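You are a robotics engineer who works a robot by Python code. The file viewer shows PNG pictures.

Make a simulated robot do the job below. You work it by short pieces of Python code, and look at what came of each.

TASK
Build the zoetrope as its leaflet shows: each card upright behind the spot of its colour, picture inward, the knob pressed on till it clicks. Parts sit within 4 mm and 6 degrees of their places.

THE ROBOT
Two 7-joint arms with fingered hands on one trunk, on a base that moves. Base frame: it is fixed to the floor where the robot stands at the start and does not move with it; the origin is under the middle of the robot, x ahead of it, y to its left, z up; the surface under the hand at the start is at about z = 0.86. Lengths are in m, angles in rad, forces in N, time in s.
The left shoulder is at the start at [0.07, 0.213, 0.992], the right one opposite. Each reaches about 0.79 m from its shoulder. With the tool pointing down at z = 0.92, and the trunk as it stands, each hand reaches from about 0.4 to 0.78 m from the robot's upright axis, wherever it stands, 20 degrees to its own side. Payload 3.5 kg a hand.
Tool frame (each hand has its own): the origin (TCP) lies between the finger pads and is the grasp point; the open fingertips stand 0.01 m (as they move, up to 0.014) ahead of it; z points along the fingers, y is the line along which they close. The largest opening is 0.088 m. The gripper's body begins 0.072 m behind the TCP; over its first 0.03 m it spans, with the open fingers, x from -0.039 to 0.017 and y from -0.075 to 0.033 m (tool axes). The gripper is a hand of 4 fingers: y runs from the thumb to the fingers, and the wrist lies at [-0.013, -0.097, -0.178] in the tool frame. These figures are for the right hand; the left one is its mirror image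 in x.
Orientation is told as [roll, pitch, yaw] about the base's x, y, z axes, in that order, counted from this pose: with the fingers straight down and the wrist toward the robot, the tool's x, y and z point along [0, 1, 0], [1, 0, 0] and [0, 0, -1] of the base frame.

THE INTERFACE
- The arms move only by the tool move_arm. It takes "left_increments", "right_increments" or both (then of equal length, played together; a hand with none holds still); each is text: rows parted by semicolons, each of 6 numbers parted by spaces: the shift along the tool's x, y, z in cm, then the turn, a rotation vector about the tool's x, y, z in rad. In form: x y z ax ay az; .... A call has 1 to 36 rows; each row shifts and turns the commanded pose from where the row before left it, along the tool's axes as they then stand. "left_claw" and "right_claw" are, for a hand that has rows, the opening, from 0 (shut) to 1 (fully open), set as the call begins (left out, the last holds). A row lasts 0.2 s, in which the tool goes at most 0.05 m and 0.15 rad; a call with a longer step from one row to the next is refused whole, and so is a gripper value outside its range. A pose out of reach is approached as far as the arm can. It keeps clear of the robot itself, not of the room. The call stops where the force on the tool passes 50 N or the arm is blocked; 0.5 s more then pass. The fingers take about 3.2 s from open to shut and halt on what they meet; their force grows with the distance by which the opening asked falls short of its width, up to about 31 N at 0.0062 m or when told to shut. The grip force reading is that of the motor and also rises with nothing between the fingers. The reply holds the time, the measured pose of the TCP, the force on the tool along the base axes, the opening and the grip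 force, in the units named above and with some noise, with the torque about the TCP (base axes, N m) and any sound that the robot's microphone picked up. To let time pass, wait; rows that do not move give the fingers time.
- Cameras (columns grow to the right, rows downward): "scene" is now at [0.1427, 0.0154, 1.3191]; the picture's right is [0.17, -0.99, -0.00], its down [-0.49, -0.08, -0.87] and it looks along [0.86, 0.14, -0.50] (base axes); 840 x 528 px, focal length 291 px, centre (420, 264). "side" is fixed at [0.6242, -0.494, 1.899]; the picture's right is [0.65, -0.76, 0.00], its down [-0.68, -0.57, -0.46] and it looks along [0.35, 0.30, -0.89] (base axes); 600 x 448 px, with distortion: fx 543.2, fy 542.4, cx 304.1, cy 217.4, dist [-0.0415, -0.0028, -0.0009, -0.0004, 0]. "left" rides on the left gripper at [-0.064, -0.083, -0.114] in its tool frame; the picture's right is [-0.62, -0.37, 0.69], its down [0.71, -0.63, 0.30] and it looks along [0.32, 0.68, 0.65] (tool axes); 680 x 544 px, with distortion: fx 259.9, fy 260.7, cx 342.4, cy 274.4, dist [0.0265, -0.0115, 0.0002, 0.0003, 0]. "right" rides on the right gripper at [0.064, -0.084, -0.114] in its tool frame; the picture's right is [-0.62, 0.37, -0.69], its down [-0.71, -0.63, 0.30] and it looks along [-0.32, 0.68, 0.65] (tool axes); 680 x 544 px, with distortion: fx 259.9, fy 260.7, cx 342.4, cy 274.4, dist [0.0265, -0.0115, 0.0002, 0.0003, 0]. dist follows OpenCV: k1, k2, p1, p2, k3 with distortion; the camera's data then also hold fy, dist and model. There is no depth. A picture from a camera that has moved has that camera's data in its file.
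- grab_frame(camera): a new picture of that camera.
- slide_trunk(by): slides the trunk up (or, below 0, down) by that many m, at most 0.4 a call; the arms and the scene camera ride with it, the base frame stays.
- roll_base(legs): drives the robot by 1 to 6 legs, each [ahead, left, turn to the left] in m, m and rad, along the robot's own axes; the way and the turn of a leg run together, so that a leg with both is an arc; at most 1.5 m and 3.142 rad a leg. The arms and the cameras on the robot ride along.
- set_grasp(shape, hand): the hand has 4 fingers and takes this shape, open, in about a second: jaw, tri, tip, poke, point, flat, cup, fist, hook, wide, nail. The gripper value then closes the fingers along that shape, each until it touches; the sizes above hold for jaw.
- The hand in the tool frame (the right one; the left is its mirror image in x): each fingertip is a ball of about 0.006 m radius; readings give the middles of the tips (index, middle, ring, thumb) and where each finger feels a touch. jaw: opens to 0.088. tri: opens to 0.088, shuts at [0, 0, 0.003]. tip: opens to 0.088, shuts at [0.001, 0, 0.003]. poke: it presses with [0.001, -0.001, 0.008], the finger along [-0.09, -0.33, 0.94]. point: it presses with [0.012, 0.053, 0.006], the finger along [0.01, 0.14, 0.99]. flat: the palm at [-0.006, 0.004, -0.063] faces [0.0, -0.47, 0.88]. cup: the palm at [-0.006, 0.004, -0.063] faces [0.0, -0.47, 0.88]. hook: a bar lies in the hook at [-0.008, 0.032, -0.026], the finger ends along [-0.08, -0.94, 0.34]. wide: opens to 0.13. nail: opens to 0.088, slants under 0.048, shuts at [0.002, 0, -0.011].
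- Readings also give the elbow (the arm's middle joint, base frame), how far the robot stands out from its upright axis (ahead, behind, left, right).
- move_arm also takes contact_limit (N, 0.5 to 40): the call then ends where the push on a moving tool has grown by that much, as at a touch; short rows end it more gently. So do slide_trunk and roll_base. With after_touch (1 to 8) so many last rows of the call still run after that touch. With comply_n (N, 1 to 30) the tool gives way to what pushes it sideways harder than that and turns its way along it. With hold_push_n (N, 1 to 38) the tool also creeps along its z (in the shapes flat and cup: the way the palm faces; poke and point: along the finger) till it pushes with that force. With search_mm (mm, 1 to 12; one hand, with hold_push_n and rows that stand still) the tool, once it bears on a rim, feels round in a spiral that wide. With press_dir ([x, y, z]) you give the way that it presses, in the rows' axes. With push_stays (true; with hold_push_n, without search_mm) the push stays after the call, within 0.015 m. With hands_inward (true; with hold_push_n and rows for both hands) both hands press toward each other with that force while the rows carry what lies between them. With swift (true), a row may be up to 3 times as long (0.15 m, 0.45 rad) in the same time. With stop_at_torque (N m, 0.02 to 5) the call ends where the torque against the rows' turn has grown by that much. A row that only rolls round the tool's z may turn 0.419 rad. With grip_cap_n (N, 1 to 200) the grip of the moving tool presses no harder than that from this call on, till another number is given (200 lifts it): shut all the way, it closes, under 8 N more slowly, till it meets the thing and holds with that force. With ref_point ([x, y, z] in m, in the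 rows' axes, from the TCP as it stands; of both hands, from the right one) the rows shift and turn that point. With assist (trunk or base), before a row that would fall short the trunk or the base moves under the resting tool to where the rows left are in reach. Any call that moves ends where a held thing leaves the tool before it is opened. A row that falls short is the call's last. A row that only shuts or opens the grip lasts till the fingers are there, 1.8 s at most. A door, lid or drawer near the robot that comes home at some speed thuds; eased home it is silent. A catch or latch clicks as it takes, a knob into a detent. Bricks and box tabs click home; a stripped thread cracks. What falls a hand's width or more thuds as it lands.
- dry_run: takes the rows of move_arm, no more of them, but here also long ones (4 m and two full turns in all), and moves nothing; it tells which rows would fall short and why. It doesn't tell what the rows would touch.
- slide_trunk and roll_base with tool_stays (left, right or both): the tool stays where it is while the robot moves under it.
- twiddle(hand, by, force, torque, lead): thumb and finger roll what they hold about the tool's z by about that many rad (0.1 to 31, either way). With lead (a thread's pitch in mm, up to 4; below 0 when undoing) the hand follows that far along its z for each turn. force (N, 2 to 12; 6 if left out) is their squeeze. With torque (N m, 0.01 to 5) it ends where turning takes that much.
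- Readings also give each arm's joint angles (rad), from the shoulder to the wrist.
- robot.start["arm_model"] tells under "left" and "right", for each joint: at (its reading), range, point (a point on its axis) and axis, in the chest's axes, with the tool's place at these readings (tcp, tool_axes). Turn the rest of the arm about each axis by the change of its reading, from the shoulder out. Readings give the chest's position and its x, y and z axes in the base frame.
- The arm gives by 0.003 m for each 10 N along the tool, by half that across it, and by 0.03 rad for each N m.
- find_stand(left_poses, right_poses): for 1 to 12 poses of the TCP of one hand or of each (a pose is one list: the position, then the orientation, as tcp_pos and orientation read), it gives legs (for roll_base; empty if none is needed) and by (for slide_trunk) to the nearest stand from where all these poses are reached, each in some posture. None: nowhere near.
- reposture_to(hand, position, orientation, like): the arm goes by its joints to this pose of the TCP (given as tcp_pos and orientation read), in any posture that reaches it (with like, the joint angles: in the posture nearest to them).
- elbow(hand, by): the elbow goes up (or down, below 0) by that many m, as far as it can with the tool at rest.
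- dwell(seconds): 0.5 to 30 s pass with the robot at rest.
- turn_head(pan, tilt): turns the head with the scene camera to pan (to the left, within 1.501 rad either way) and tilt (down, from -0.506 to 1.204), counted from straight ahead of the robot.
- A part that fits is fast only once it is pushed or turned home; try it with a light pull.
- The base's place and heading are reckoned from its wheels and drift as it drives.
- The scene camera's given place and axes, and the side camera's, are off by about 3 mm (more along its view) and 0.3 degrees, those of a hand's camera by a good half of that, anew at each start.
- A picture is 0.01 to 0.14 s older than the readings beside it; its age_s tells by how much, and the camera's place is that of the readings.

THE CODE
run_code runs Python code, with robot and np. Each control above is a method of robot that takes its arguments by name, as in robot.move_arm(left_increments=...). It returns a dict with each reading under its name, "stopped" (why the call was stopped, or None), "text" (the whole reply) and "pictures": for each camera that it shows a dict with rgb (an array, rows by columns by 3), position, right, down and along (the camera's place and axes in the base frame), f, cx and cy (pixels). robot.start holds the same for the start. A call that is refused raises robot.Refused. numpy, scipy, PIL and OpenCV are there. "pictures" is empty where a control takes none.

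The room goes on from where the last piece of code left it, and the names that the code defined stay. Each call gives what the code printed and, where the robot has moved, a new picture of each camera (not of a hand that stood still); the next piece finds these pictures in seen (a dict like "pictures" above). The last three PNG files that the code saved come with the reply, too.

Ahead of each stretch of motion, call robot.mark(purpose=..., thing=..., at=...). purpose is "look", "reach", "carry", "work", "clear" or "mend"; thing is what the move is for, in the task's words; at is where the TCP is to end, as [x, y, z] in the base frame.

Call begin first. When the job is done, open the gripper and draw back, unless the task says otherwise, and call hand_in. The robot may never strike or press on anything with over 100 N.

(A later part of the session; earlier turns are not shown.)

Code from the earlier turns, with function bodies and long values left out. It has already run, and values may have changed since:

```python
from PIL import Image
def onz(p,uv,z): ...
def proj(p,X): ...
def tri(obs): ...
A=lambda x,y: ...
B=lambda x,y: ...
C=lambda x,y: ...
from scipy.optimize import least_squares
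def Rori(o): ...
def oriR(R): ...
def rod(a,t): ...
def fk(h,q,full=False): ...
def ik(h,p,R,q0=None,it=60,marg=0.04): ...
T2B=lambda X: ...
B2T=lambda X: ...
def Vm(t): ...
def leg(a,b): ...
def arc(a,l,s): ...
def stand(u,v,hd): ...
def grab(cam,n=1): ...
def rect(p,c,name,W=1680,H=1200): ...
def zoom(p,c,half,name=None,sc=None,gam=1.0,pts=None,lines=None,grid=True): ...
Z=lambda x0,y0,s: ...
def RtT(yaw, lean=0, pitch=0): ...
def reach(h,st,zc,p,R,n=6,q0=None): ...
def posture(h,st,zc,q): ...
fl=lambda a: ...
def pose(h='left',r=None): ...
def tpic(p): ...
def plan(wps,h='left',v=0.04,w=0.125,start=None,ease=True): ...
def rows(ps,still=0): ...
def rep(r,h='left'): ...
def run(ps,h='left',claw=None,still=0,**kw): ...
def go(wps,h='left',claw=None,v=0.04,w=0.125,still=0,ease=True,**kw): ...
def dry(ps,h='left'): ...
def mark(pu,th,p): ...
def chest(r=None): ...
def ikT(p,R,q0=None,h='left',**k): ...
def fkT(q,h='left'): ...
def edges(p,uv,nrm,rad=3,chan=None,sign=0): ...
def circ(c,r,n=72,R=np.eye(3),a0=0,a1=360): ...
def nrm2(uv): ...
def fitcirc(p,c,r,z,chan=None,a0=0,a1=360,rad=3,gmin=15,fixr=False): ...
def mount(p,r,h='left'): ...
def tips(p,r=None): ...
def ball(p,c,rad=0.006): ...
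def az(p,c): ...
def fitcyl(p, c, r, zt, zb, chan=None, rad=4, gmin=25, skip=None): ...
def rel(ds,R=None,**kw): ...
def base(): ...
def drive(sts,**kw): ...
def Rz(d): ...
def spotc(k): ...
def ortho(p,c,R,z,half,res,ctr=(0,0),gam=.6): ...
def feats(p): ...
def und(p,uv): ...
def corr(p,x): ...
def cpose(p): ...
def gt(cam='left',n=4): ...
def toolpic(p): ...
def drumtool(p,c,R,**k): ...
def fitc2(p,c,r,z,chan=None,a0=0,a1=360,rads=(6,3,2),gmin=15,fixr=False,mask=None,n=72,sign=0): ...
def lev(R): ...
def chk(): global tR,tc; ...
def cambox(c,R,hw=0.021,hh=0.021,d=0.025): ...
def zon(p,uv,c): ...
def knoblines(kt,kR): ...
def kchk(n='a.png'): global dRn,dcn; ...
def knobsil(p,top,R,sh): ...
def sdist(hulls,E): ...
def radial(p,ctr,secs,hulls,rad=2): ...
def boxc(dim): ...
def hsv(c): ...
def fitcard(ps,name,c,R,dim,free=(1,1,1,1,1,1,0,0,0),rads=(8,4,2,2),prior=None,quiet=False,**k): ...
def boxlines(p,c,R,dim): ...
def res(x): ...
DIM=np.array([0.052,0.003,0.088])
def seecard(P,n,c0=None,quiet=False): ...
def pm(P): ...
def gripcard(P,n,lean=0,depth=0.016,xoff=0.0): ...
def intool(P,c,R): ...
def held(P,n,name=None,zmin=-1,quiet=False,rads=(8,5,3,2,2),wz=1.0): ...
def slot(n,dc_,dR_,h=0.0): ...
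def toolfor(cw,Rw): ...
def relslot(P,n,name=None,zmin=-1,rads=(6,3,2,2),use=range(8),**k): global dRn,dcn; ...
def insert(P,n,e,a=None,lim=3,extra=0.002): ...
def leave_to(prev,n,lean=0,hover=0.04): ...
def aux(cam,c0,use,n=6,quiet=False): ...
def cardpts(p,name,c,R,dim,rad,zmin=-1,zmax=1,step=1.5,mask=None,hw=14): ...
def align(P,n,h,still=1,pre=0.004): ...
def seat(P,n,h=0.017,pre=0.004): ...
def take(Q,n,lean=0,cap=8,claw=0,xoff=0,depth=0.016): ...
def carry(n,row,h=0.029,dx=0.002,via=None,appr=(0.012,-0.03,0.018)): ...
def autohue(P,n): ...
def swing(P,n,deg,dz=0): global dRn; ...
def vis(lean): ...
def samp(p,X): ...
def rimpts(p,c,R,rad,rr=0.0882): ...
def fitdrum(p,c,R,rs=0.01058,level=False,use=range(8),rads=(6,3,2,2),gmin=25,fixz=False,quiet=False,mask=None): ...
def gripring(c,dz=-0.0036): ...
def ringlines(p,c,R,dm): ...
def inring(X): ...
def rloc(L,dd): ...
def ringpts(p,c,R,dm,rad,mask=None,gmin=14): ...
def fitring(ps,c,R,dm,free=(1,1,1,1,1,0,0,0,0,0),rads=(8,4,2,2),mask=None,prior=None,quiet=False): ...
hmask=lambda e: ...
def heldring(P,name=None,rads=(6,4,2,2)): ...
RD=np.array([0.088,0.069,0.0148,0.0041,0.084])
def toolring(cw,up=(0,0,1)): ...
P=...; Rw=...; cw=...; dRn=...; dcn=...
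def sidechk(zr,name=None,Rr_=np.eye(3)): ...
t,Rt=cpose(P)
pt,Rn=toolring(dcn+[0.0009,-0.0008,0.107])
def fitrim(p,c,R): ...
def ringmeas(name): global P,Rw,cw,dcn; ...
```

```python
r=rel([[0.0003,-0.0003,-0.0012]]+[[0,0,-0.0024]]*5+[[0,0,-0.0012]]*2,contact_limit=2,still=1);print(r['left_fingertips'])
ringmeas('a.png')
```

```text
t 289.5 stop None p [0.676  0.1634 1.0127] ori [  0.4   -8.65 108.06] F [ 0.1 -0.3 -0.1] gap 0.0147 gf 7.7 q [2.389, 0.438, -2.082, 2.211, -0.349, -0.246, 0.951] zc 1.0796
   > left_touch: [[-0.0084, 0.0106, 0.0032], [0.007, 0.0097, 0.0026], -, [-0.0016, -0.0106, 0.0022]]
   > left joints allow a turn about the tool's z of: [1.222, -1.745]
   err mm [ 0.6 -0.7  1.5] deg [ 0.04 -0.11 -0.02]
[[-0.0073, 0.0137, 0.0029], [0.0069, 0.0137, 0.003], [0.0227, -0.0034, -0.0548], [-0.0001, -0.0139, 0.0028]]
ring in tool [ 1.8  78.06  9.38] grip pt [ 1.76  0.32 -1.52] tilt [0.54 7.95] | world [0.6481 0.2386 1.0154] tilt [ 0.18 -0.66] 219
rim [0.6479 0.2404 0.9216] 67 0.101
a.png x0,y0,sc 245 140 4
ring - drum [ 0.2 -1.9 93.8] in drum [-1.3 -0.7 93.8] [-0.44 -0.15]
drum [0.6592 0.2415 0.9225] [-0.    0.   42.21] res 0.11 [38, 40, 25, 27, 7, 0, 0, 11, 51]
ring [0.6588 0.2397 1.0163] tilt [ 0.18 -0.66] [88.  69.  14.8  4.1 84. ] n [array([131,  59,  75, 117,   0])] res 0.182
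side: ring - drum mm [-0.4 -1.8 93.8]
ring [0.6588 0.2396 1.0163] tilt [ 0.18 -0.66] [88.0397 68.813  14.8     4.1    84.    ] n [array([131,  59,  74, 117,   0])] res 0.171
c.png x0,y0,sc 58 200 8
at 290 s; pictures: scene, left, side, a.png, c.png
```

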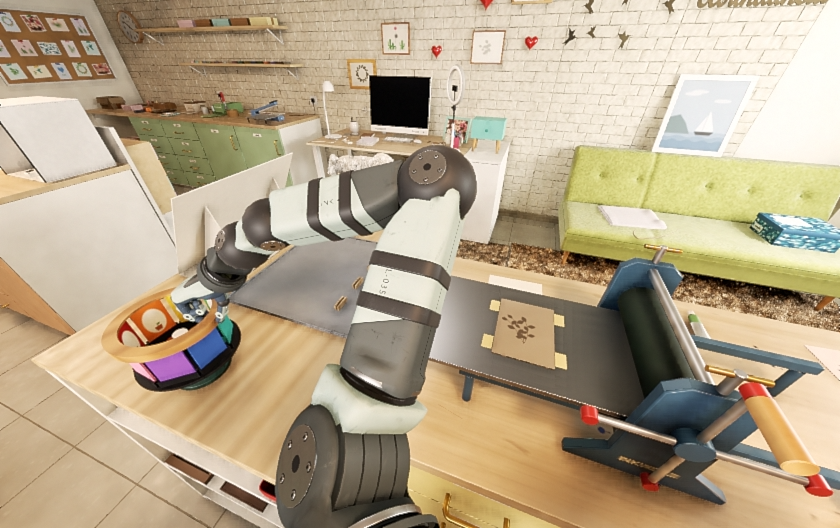

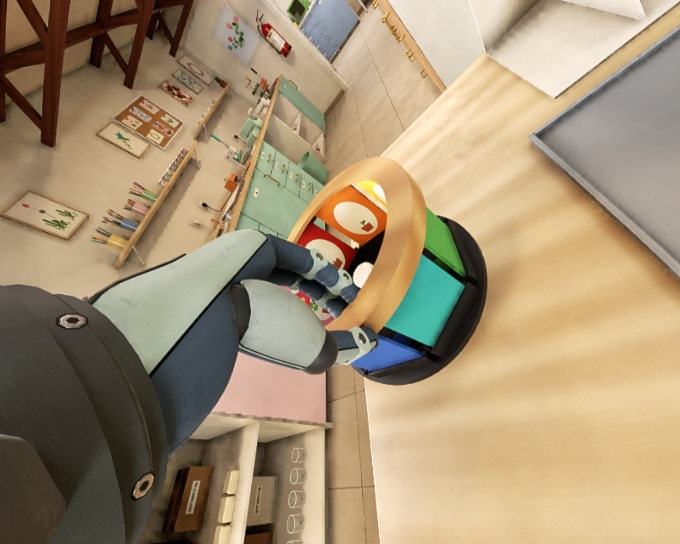

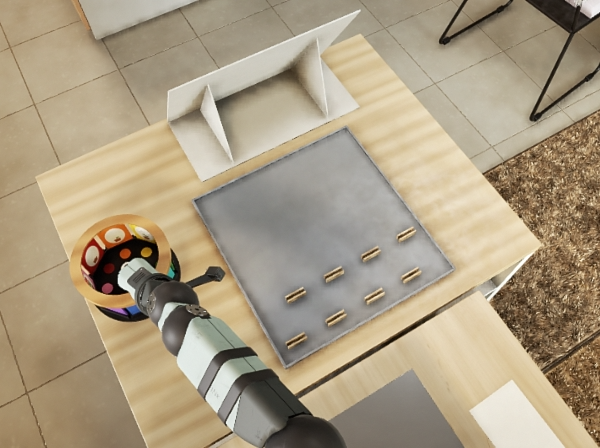

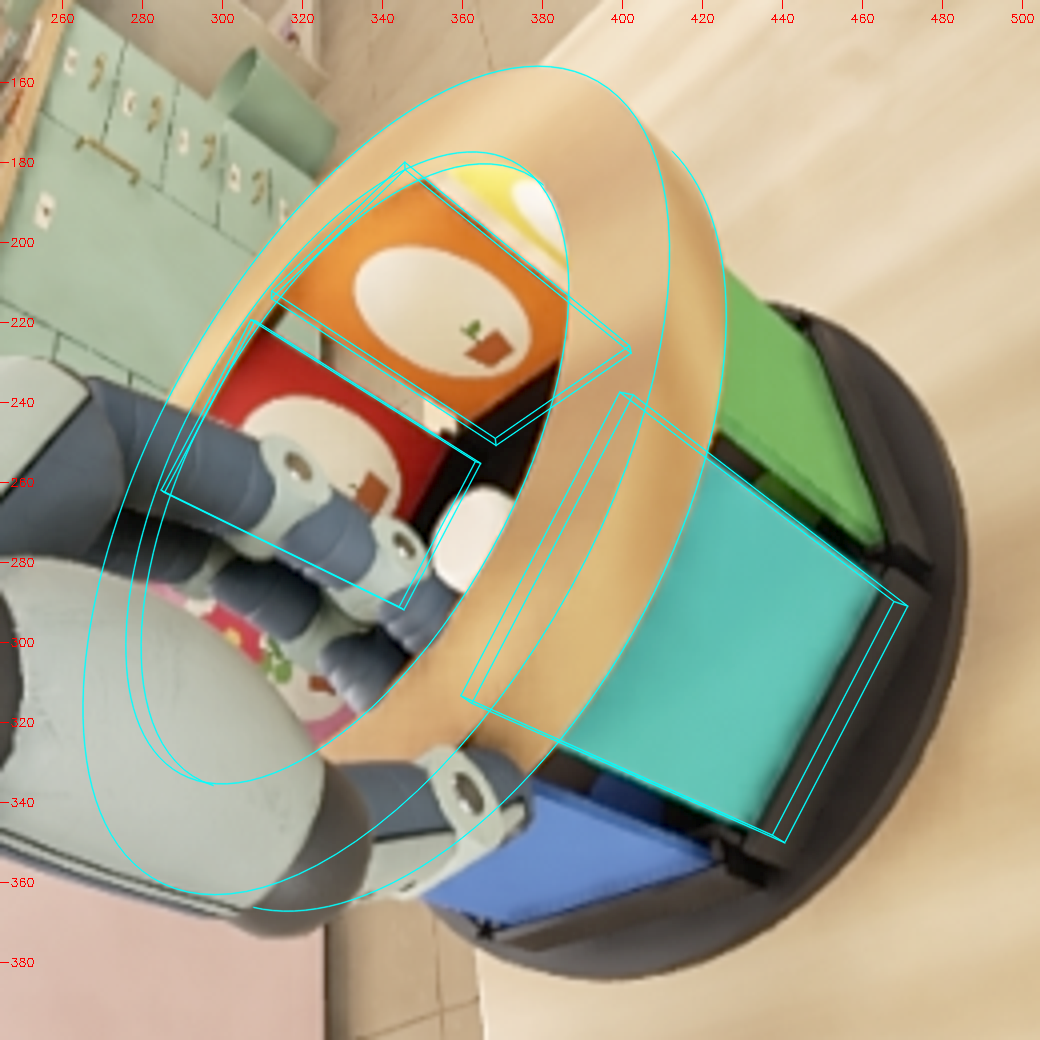

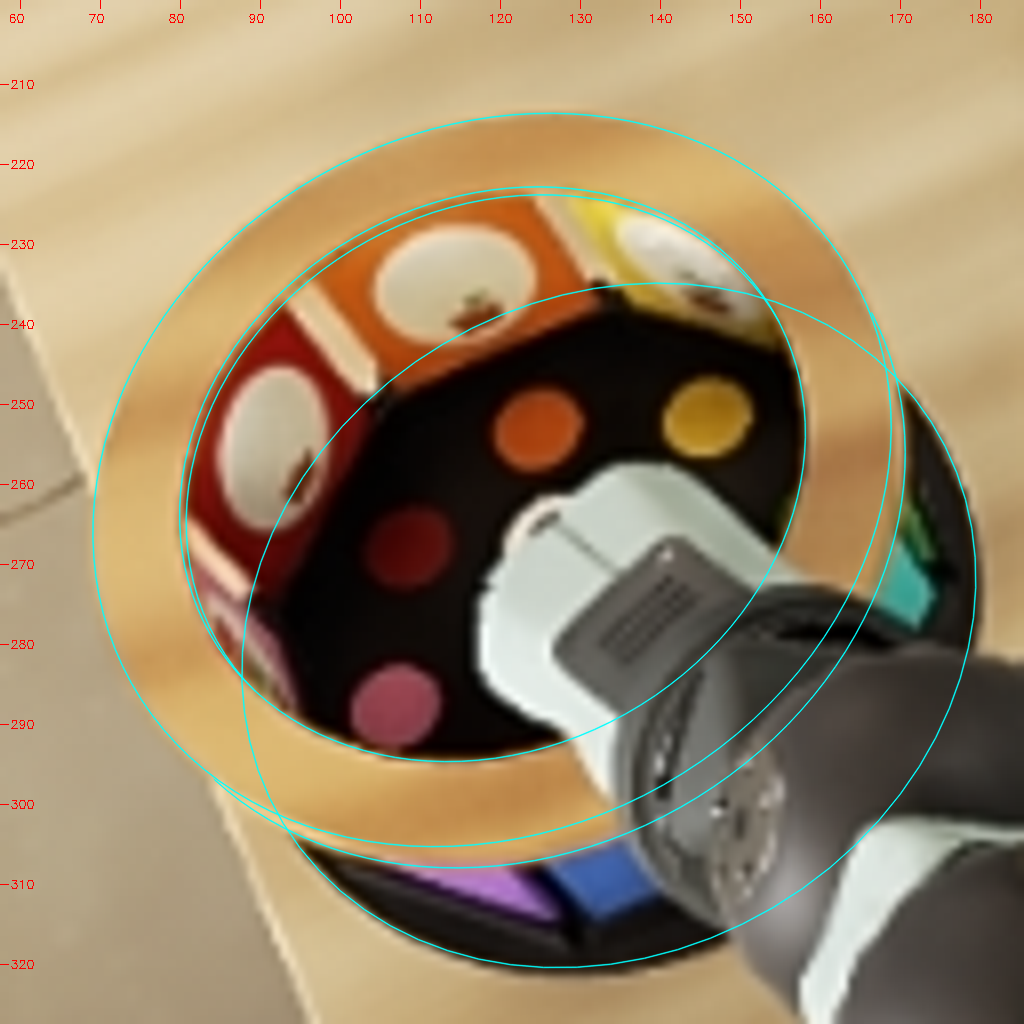

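```python
p,R=pose();pe=np.array([0.76,0.03,1.13]);Re=RtT(95,0,6)
wp=[(p+[0,0,0.03],R),(p+[0.02,-0.03,0.075],R),(pe,Re)]
d=robot.dry_run(left_increments=rows(plan(wp)));print(d['text'])
mark('clear','ring',pe);r=run([pose()],claw=0.03/0.088,still=1)
ringmeas('a.png')
```

```text
every row is in reach
left fingertips at the last pose, as now bent (base frame): [[0.735, -0.218, 1.129], [0.721, -0.214, 1.129], [0.7, -0.233, 1.185], [0.72, -0.243, 1.126]]
t 291.2 stop None p [0.676  0.1635 1.0126] ori [  0.4   -8.82 108.17] F [ 1.2 -0.3 -0.1] gap 0.0294 gf 0.0 q [2.388, 0.438, -2.082, 2.211, -0.349, -0.246, 0.951] zc 1.0796
   > left_mean force: [0.06, -0.01, 0.2]
   > right_mean force: [-0.13, 0.03, 0.12]
   > left joints allow a turn about the tool's z of: [1.222, -1.745]
ring in tool [ 1.53 78.34  9.34] grip pt [ 1.5   0.78 -2.78] tilt [0.59 8.85] | world [0.6482 0.239  1.0152] tilt [-0.14  0.16] 221
rim [0.6478 0.2404 0.9222] 72 0.068
a.png x0,y0,sc 245 140 4
ring - drum [ 0.5 -1.5 93.1] in drum [-0.8 -0.7 93.1] [-0.13  0.67]
drum [0.6592 0.2413 0.9225] [-0.    0.   42.53] res 0.103 [37, 40, 24, 27, 3, 0, 0, 10, 51]
ring [0.6589 0.2406 1.0156] tilt [-0.14  0.16] [88.  69.  14.8  4.1 84. ] n [array([132,  61,  74, 121,   0])] res 0.159
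side: ring - drum mm [-0.4 -0.6 93.1]
ring [0.6589 0.2405 1.0156] tilt [-0.14  0.16] [88.0892 68.8459 14.8     4.1    84.    ] n [array([132,  59,  74, 116,   0])] res 0.145
c.png x0,y0,sc 58 200 8
at 291 s; pictures: scene, left, side, a.png, c.png
```

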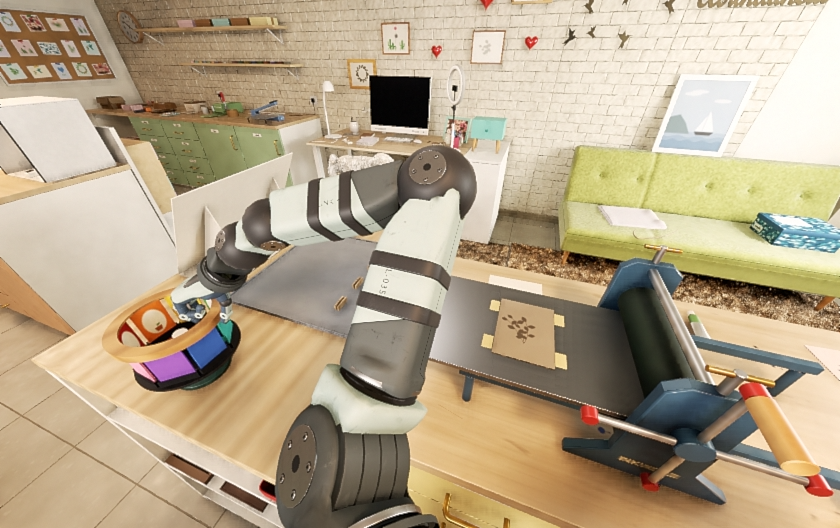

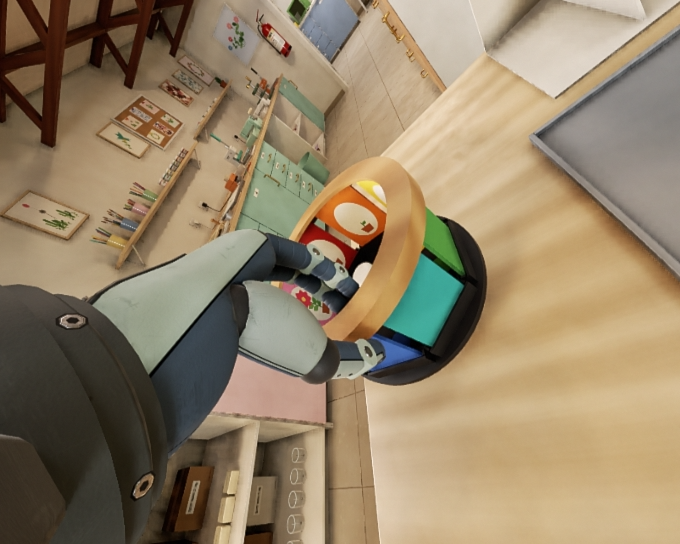

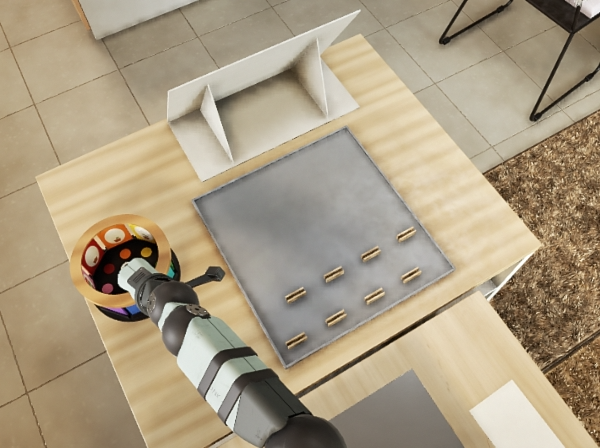

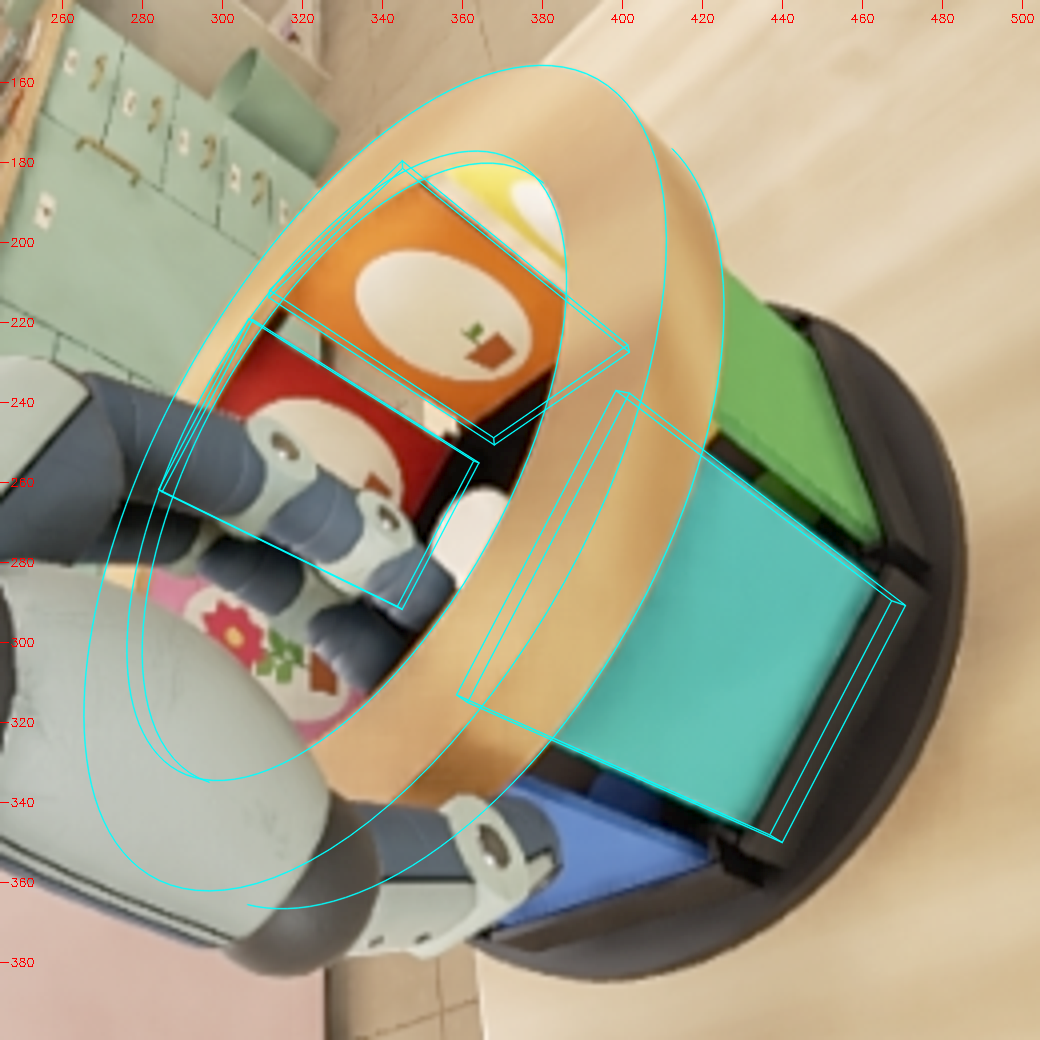

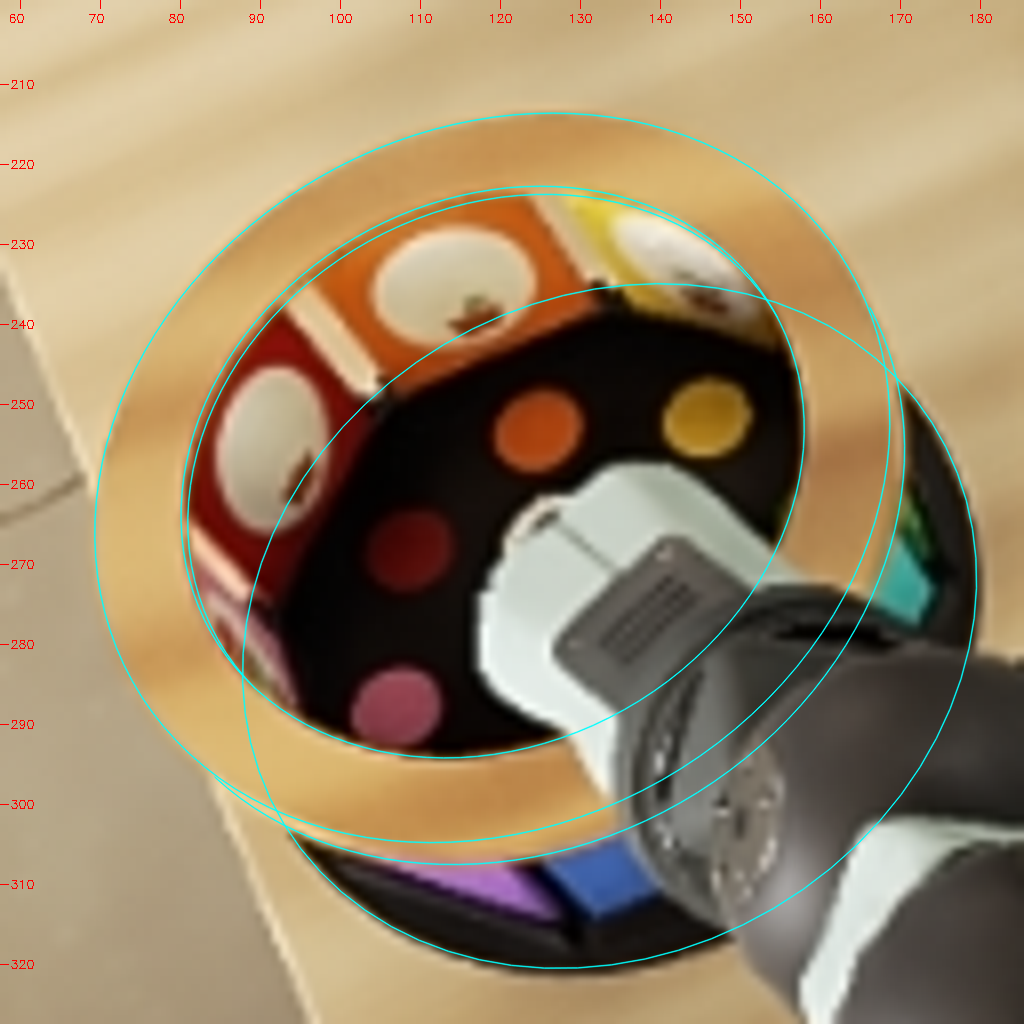

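```python
p,R=pose();pe=np.array([0.83,0.11,1.10]);Re=RtT(118,0,4)
ps=plan([(p+[0,0,0.03],R),(p+[0.03,-0.015,0.068],R),(pe,Re)],v=0.03)
d=robot.dry_run(left_increments=rows(ps));print(d['text'])
if 'every row' in d['text']:
    mark('clear','ring',pe);r=run(ps,claw=1,still=2)
    s_=sidechk(0.0925);zoom(s_,(124,266),62,'c.png',8,gam=.8)
    sc1=gt('scene',6);zoom(sc1,(172,342),75,'b.png',7,gam=.8)
    P=gt(n=4);zoom(P,proj(P,dcn+[0,0,0.04])[0],90,'a.png',6,gam=.8)
```

```text
every row is in reach
left fingertips at the last pose, as now bent (base frame): [[0.822, -0.157, 1.099], [0.807, -0.159, 1.098], [0.797, -0.191, 1.147], [0.82, -0.201, 1.096]]
t 293.7 stop None p [0.8314 0.1084 1.1001] ori [  0.    -4.07 117.8 ] F [ 1.  -0.4 -0.4] gap 0.0825 gf 0.1 q [2.403, 0.311, -1.887, 1.648, -0.354, -1.014, 1.396] zc 1.0801
   > left_mean force: [-0.12, -0.15, 0.31]
   > right_mean force: [0.09, -0.26, -0.21]
   > left joints allow a turn about the tool's z of: [2.094, -1.396]
   err mm [ 1.4 -1.6  0.1] deg [ 0.06  0.03 -0.2 ]
drum [0.6592 0.2413 0.9225] [-0.   0.  42.5] res 0.111 [40, 40, 24, 27, 3, 0, 0, 10, 81]
ring [0.6588 0.2409 1.015 ] tilt [0. 0.] [88.  69.  14.8  4.1 84. ] n [array([130,  85, 110, 125,   0])] res 0.181
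side: ring - drum mm [-0.4 -0.4 92.5]
ring [0.6589 0.2408 1.015 ] tilt [0. 0.] [88.145  68.7012 14.8     4.1    84.    ] n [array([130,  83, 110, 119,   0])] res 0.145
c.png x0,y0,sc 62 204 8
b.png x0,y0,sc 97 267 7
a.png x0,y0,sc 239 201 6
at 294 s; pictures: scene, left, side, c.png, b.png, a.png
```

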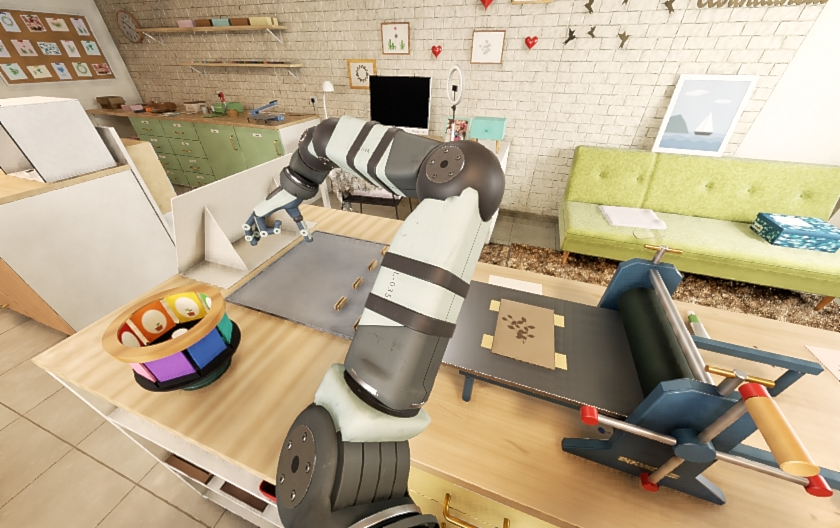

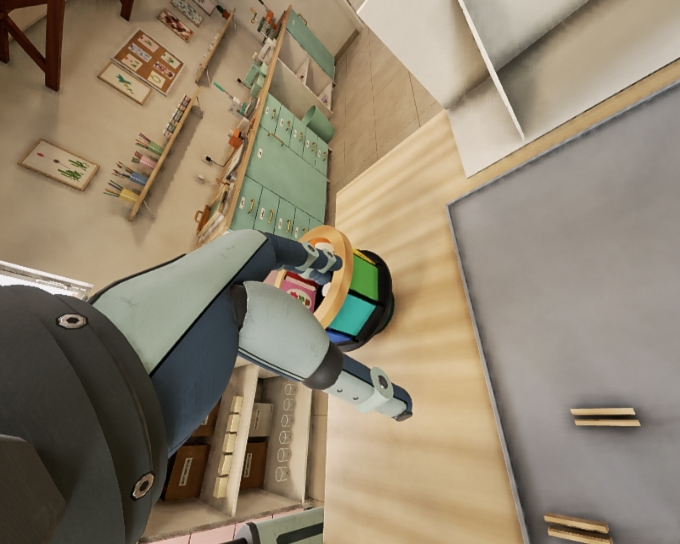

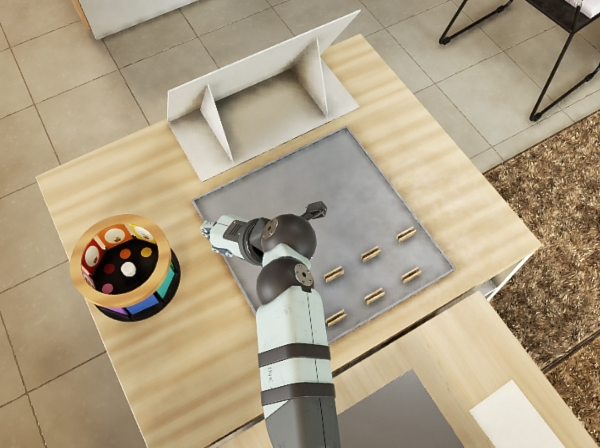

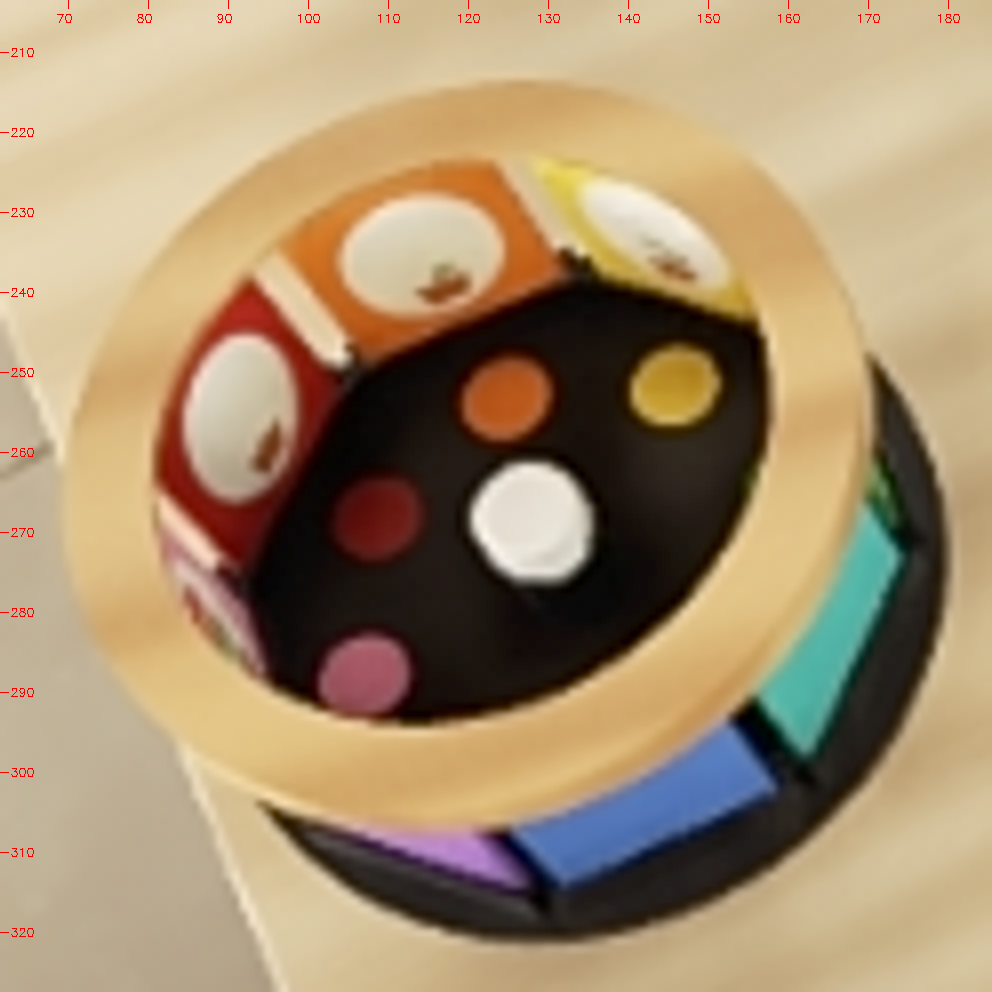

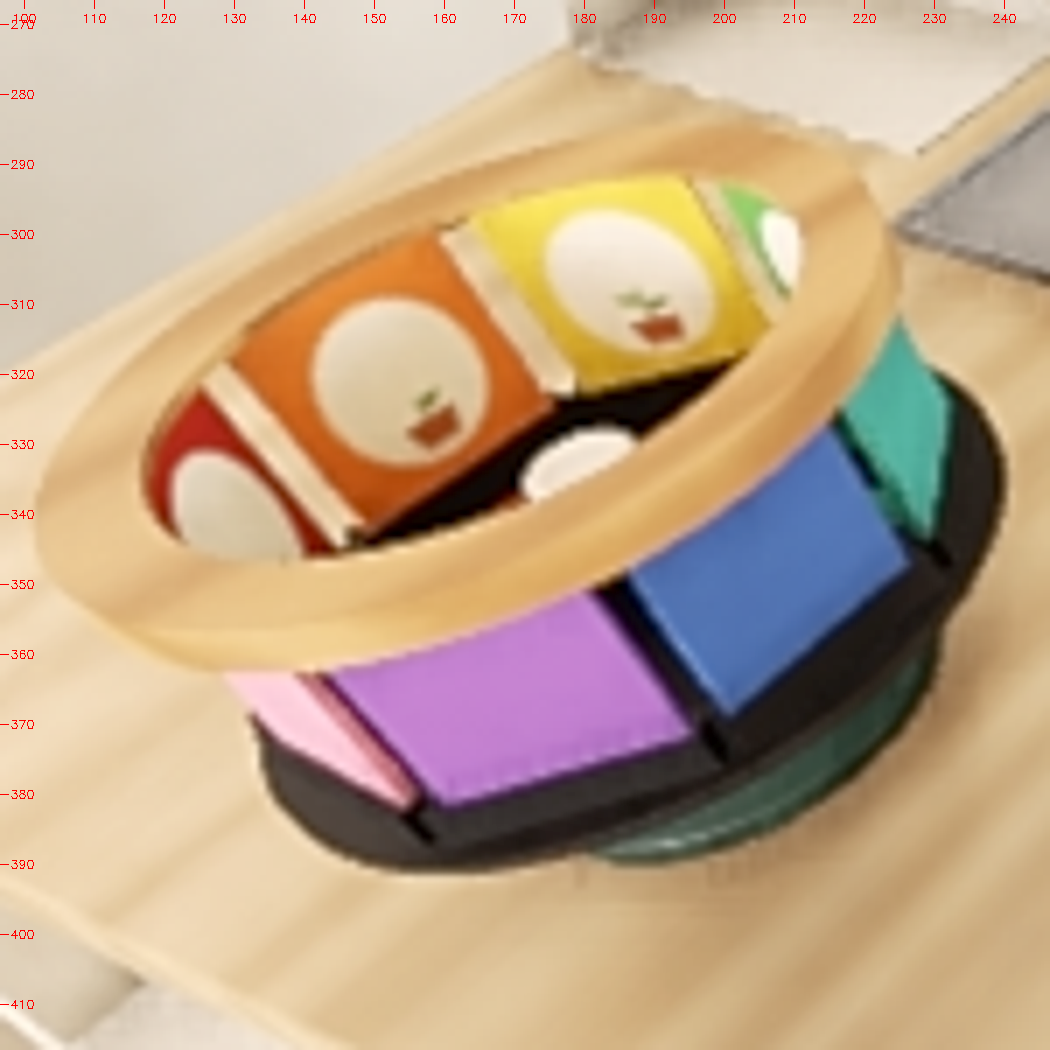

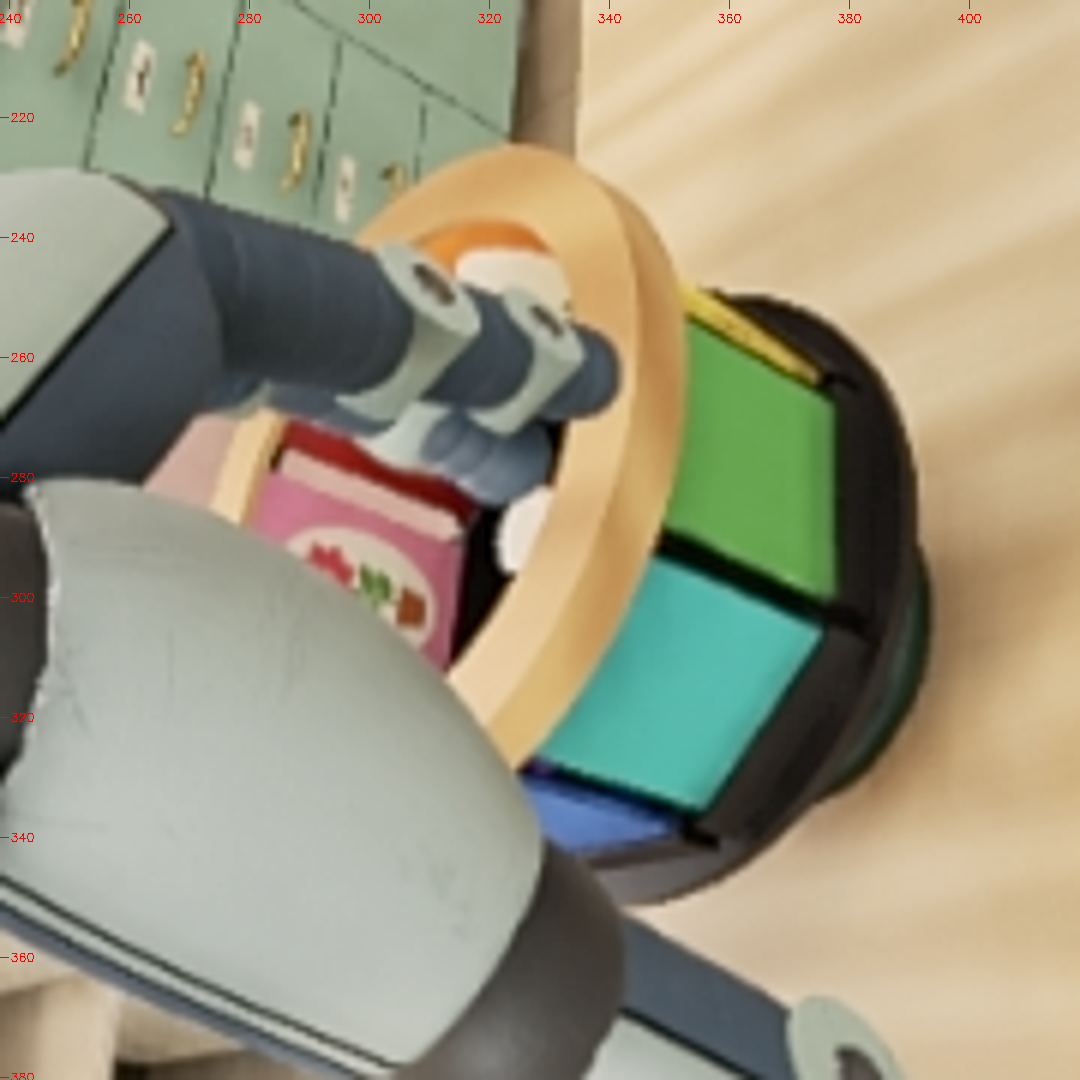

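```python
import os
print([f for f in os.listdir('.') if f.endswith('.png')])
for nm in ('lf','L1','rect'):
    v_=globals()[nm];print(nm,type(v_),getattr(v_,'shape',None),list(v_.keys())[:12] if isinstance(v_,dict) else '')
    if isinstance(v_,dict) and 'rgb' in v_:Image.fromarray(v_['rgb']).resize((v_['rgb'].shape[1]*2,v_['rgb'].shape[0]*2),Image.BICUBIC).save(nm+'_.png')
    elif isinstance(v_,np.ndarray) and v_.ndim==3:Image.fromarray(v_).save(nm+'_.png')
Image.fromarray(np.hstack([robot.start['pictures']['side']['rgb'],s_['rgb']])).save('cmp.png')
```

```text
['a.png', 'c.png', 'b.png']
lf <class 'dict'> None ['position', 'right', 'down', 'along', 'f', 'cx', 'cy', 'fy', 'dist', 'model', 'age_s', 'rgb']
L1 <class 'dict'> None ['scene', 'right']
rect <class 'function'> None
at 294 s; pictures: lf_.png, cmp.png
```

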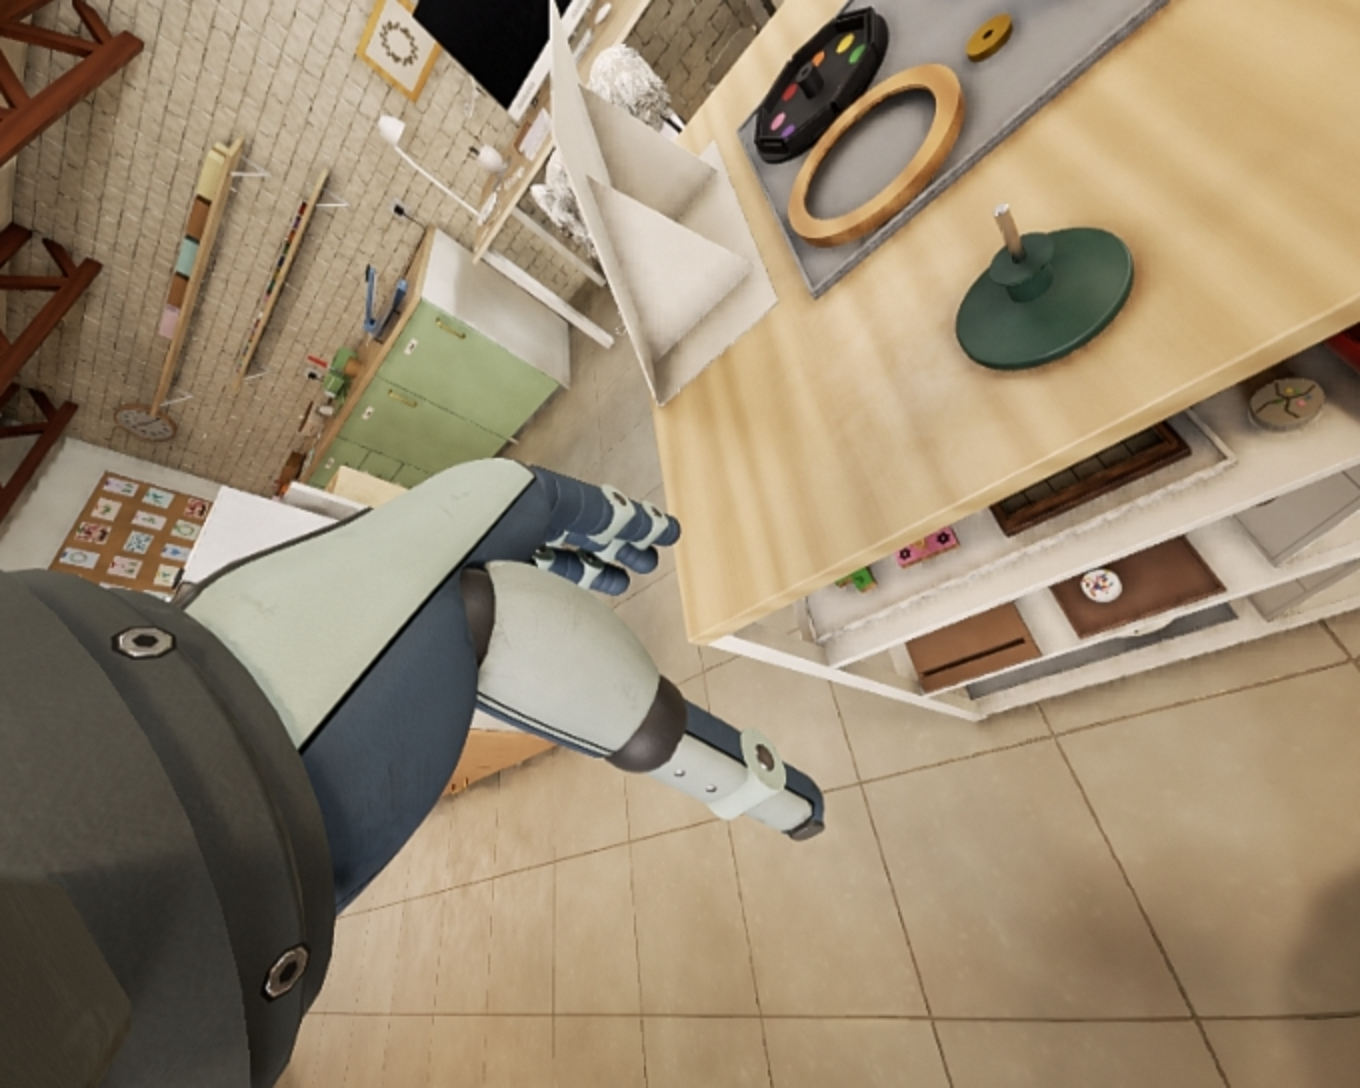

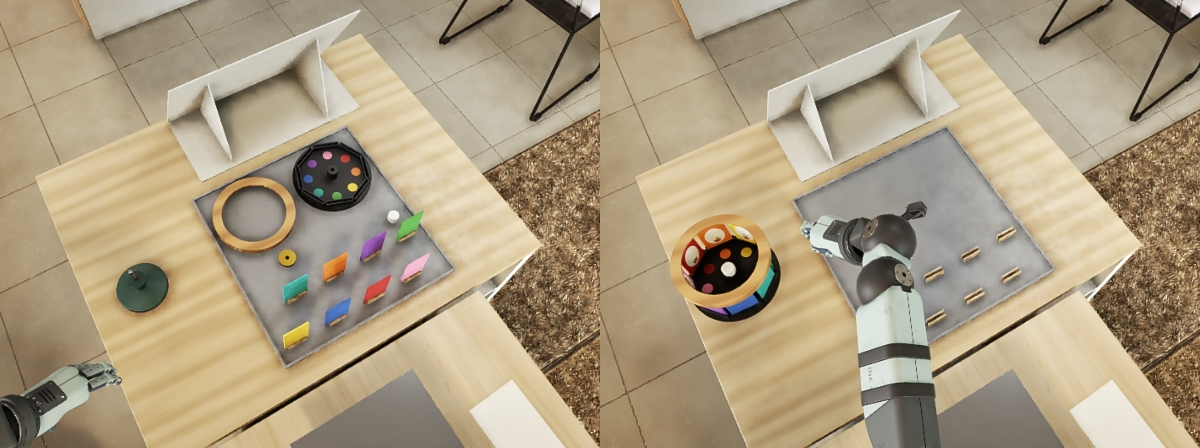

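Request:
hand_in()

```text
Handed in.
```

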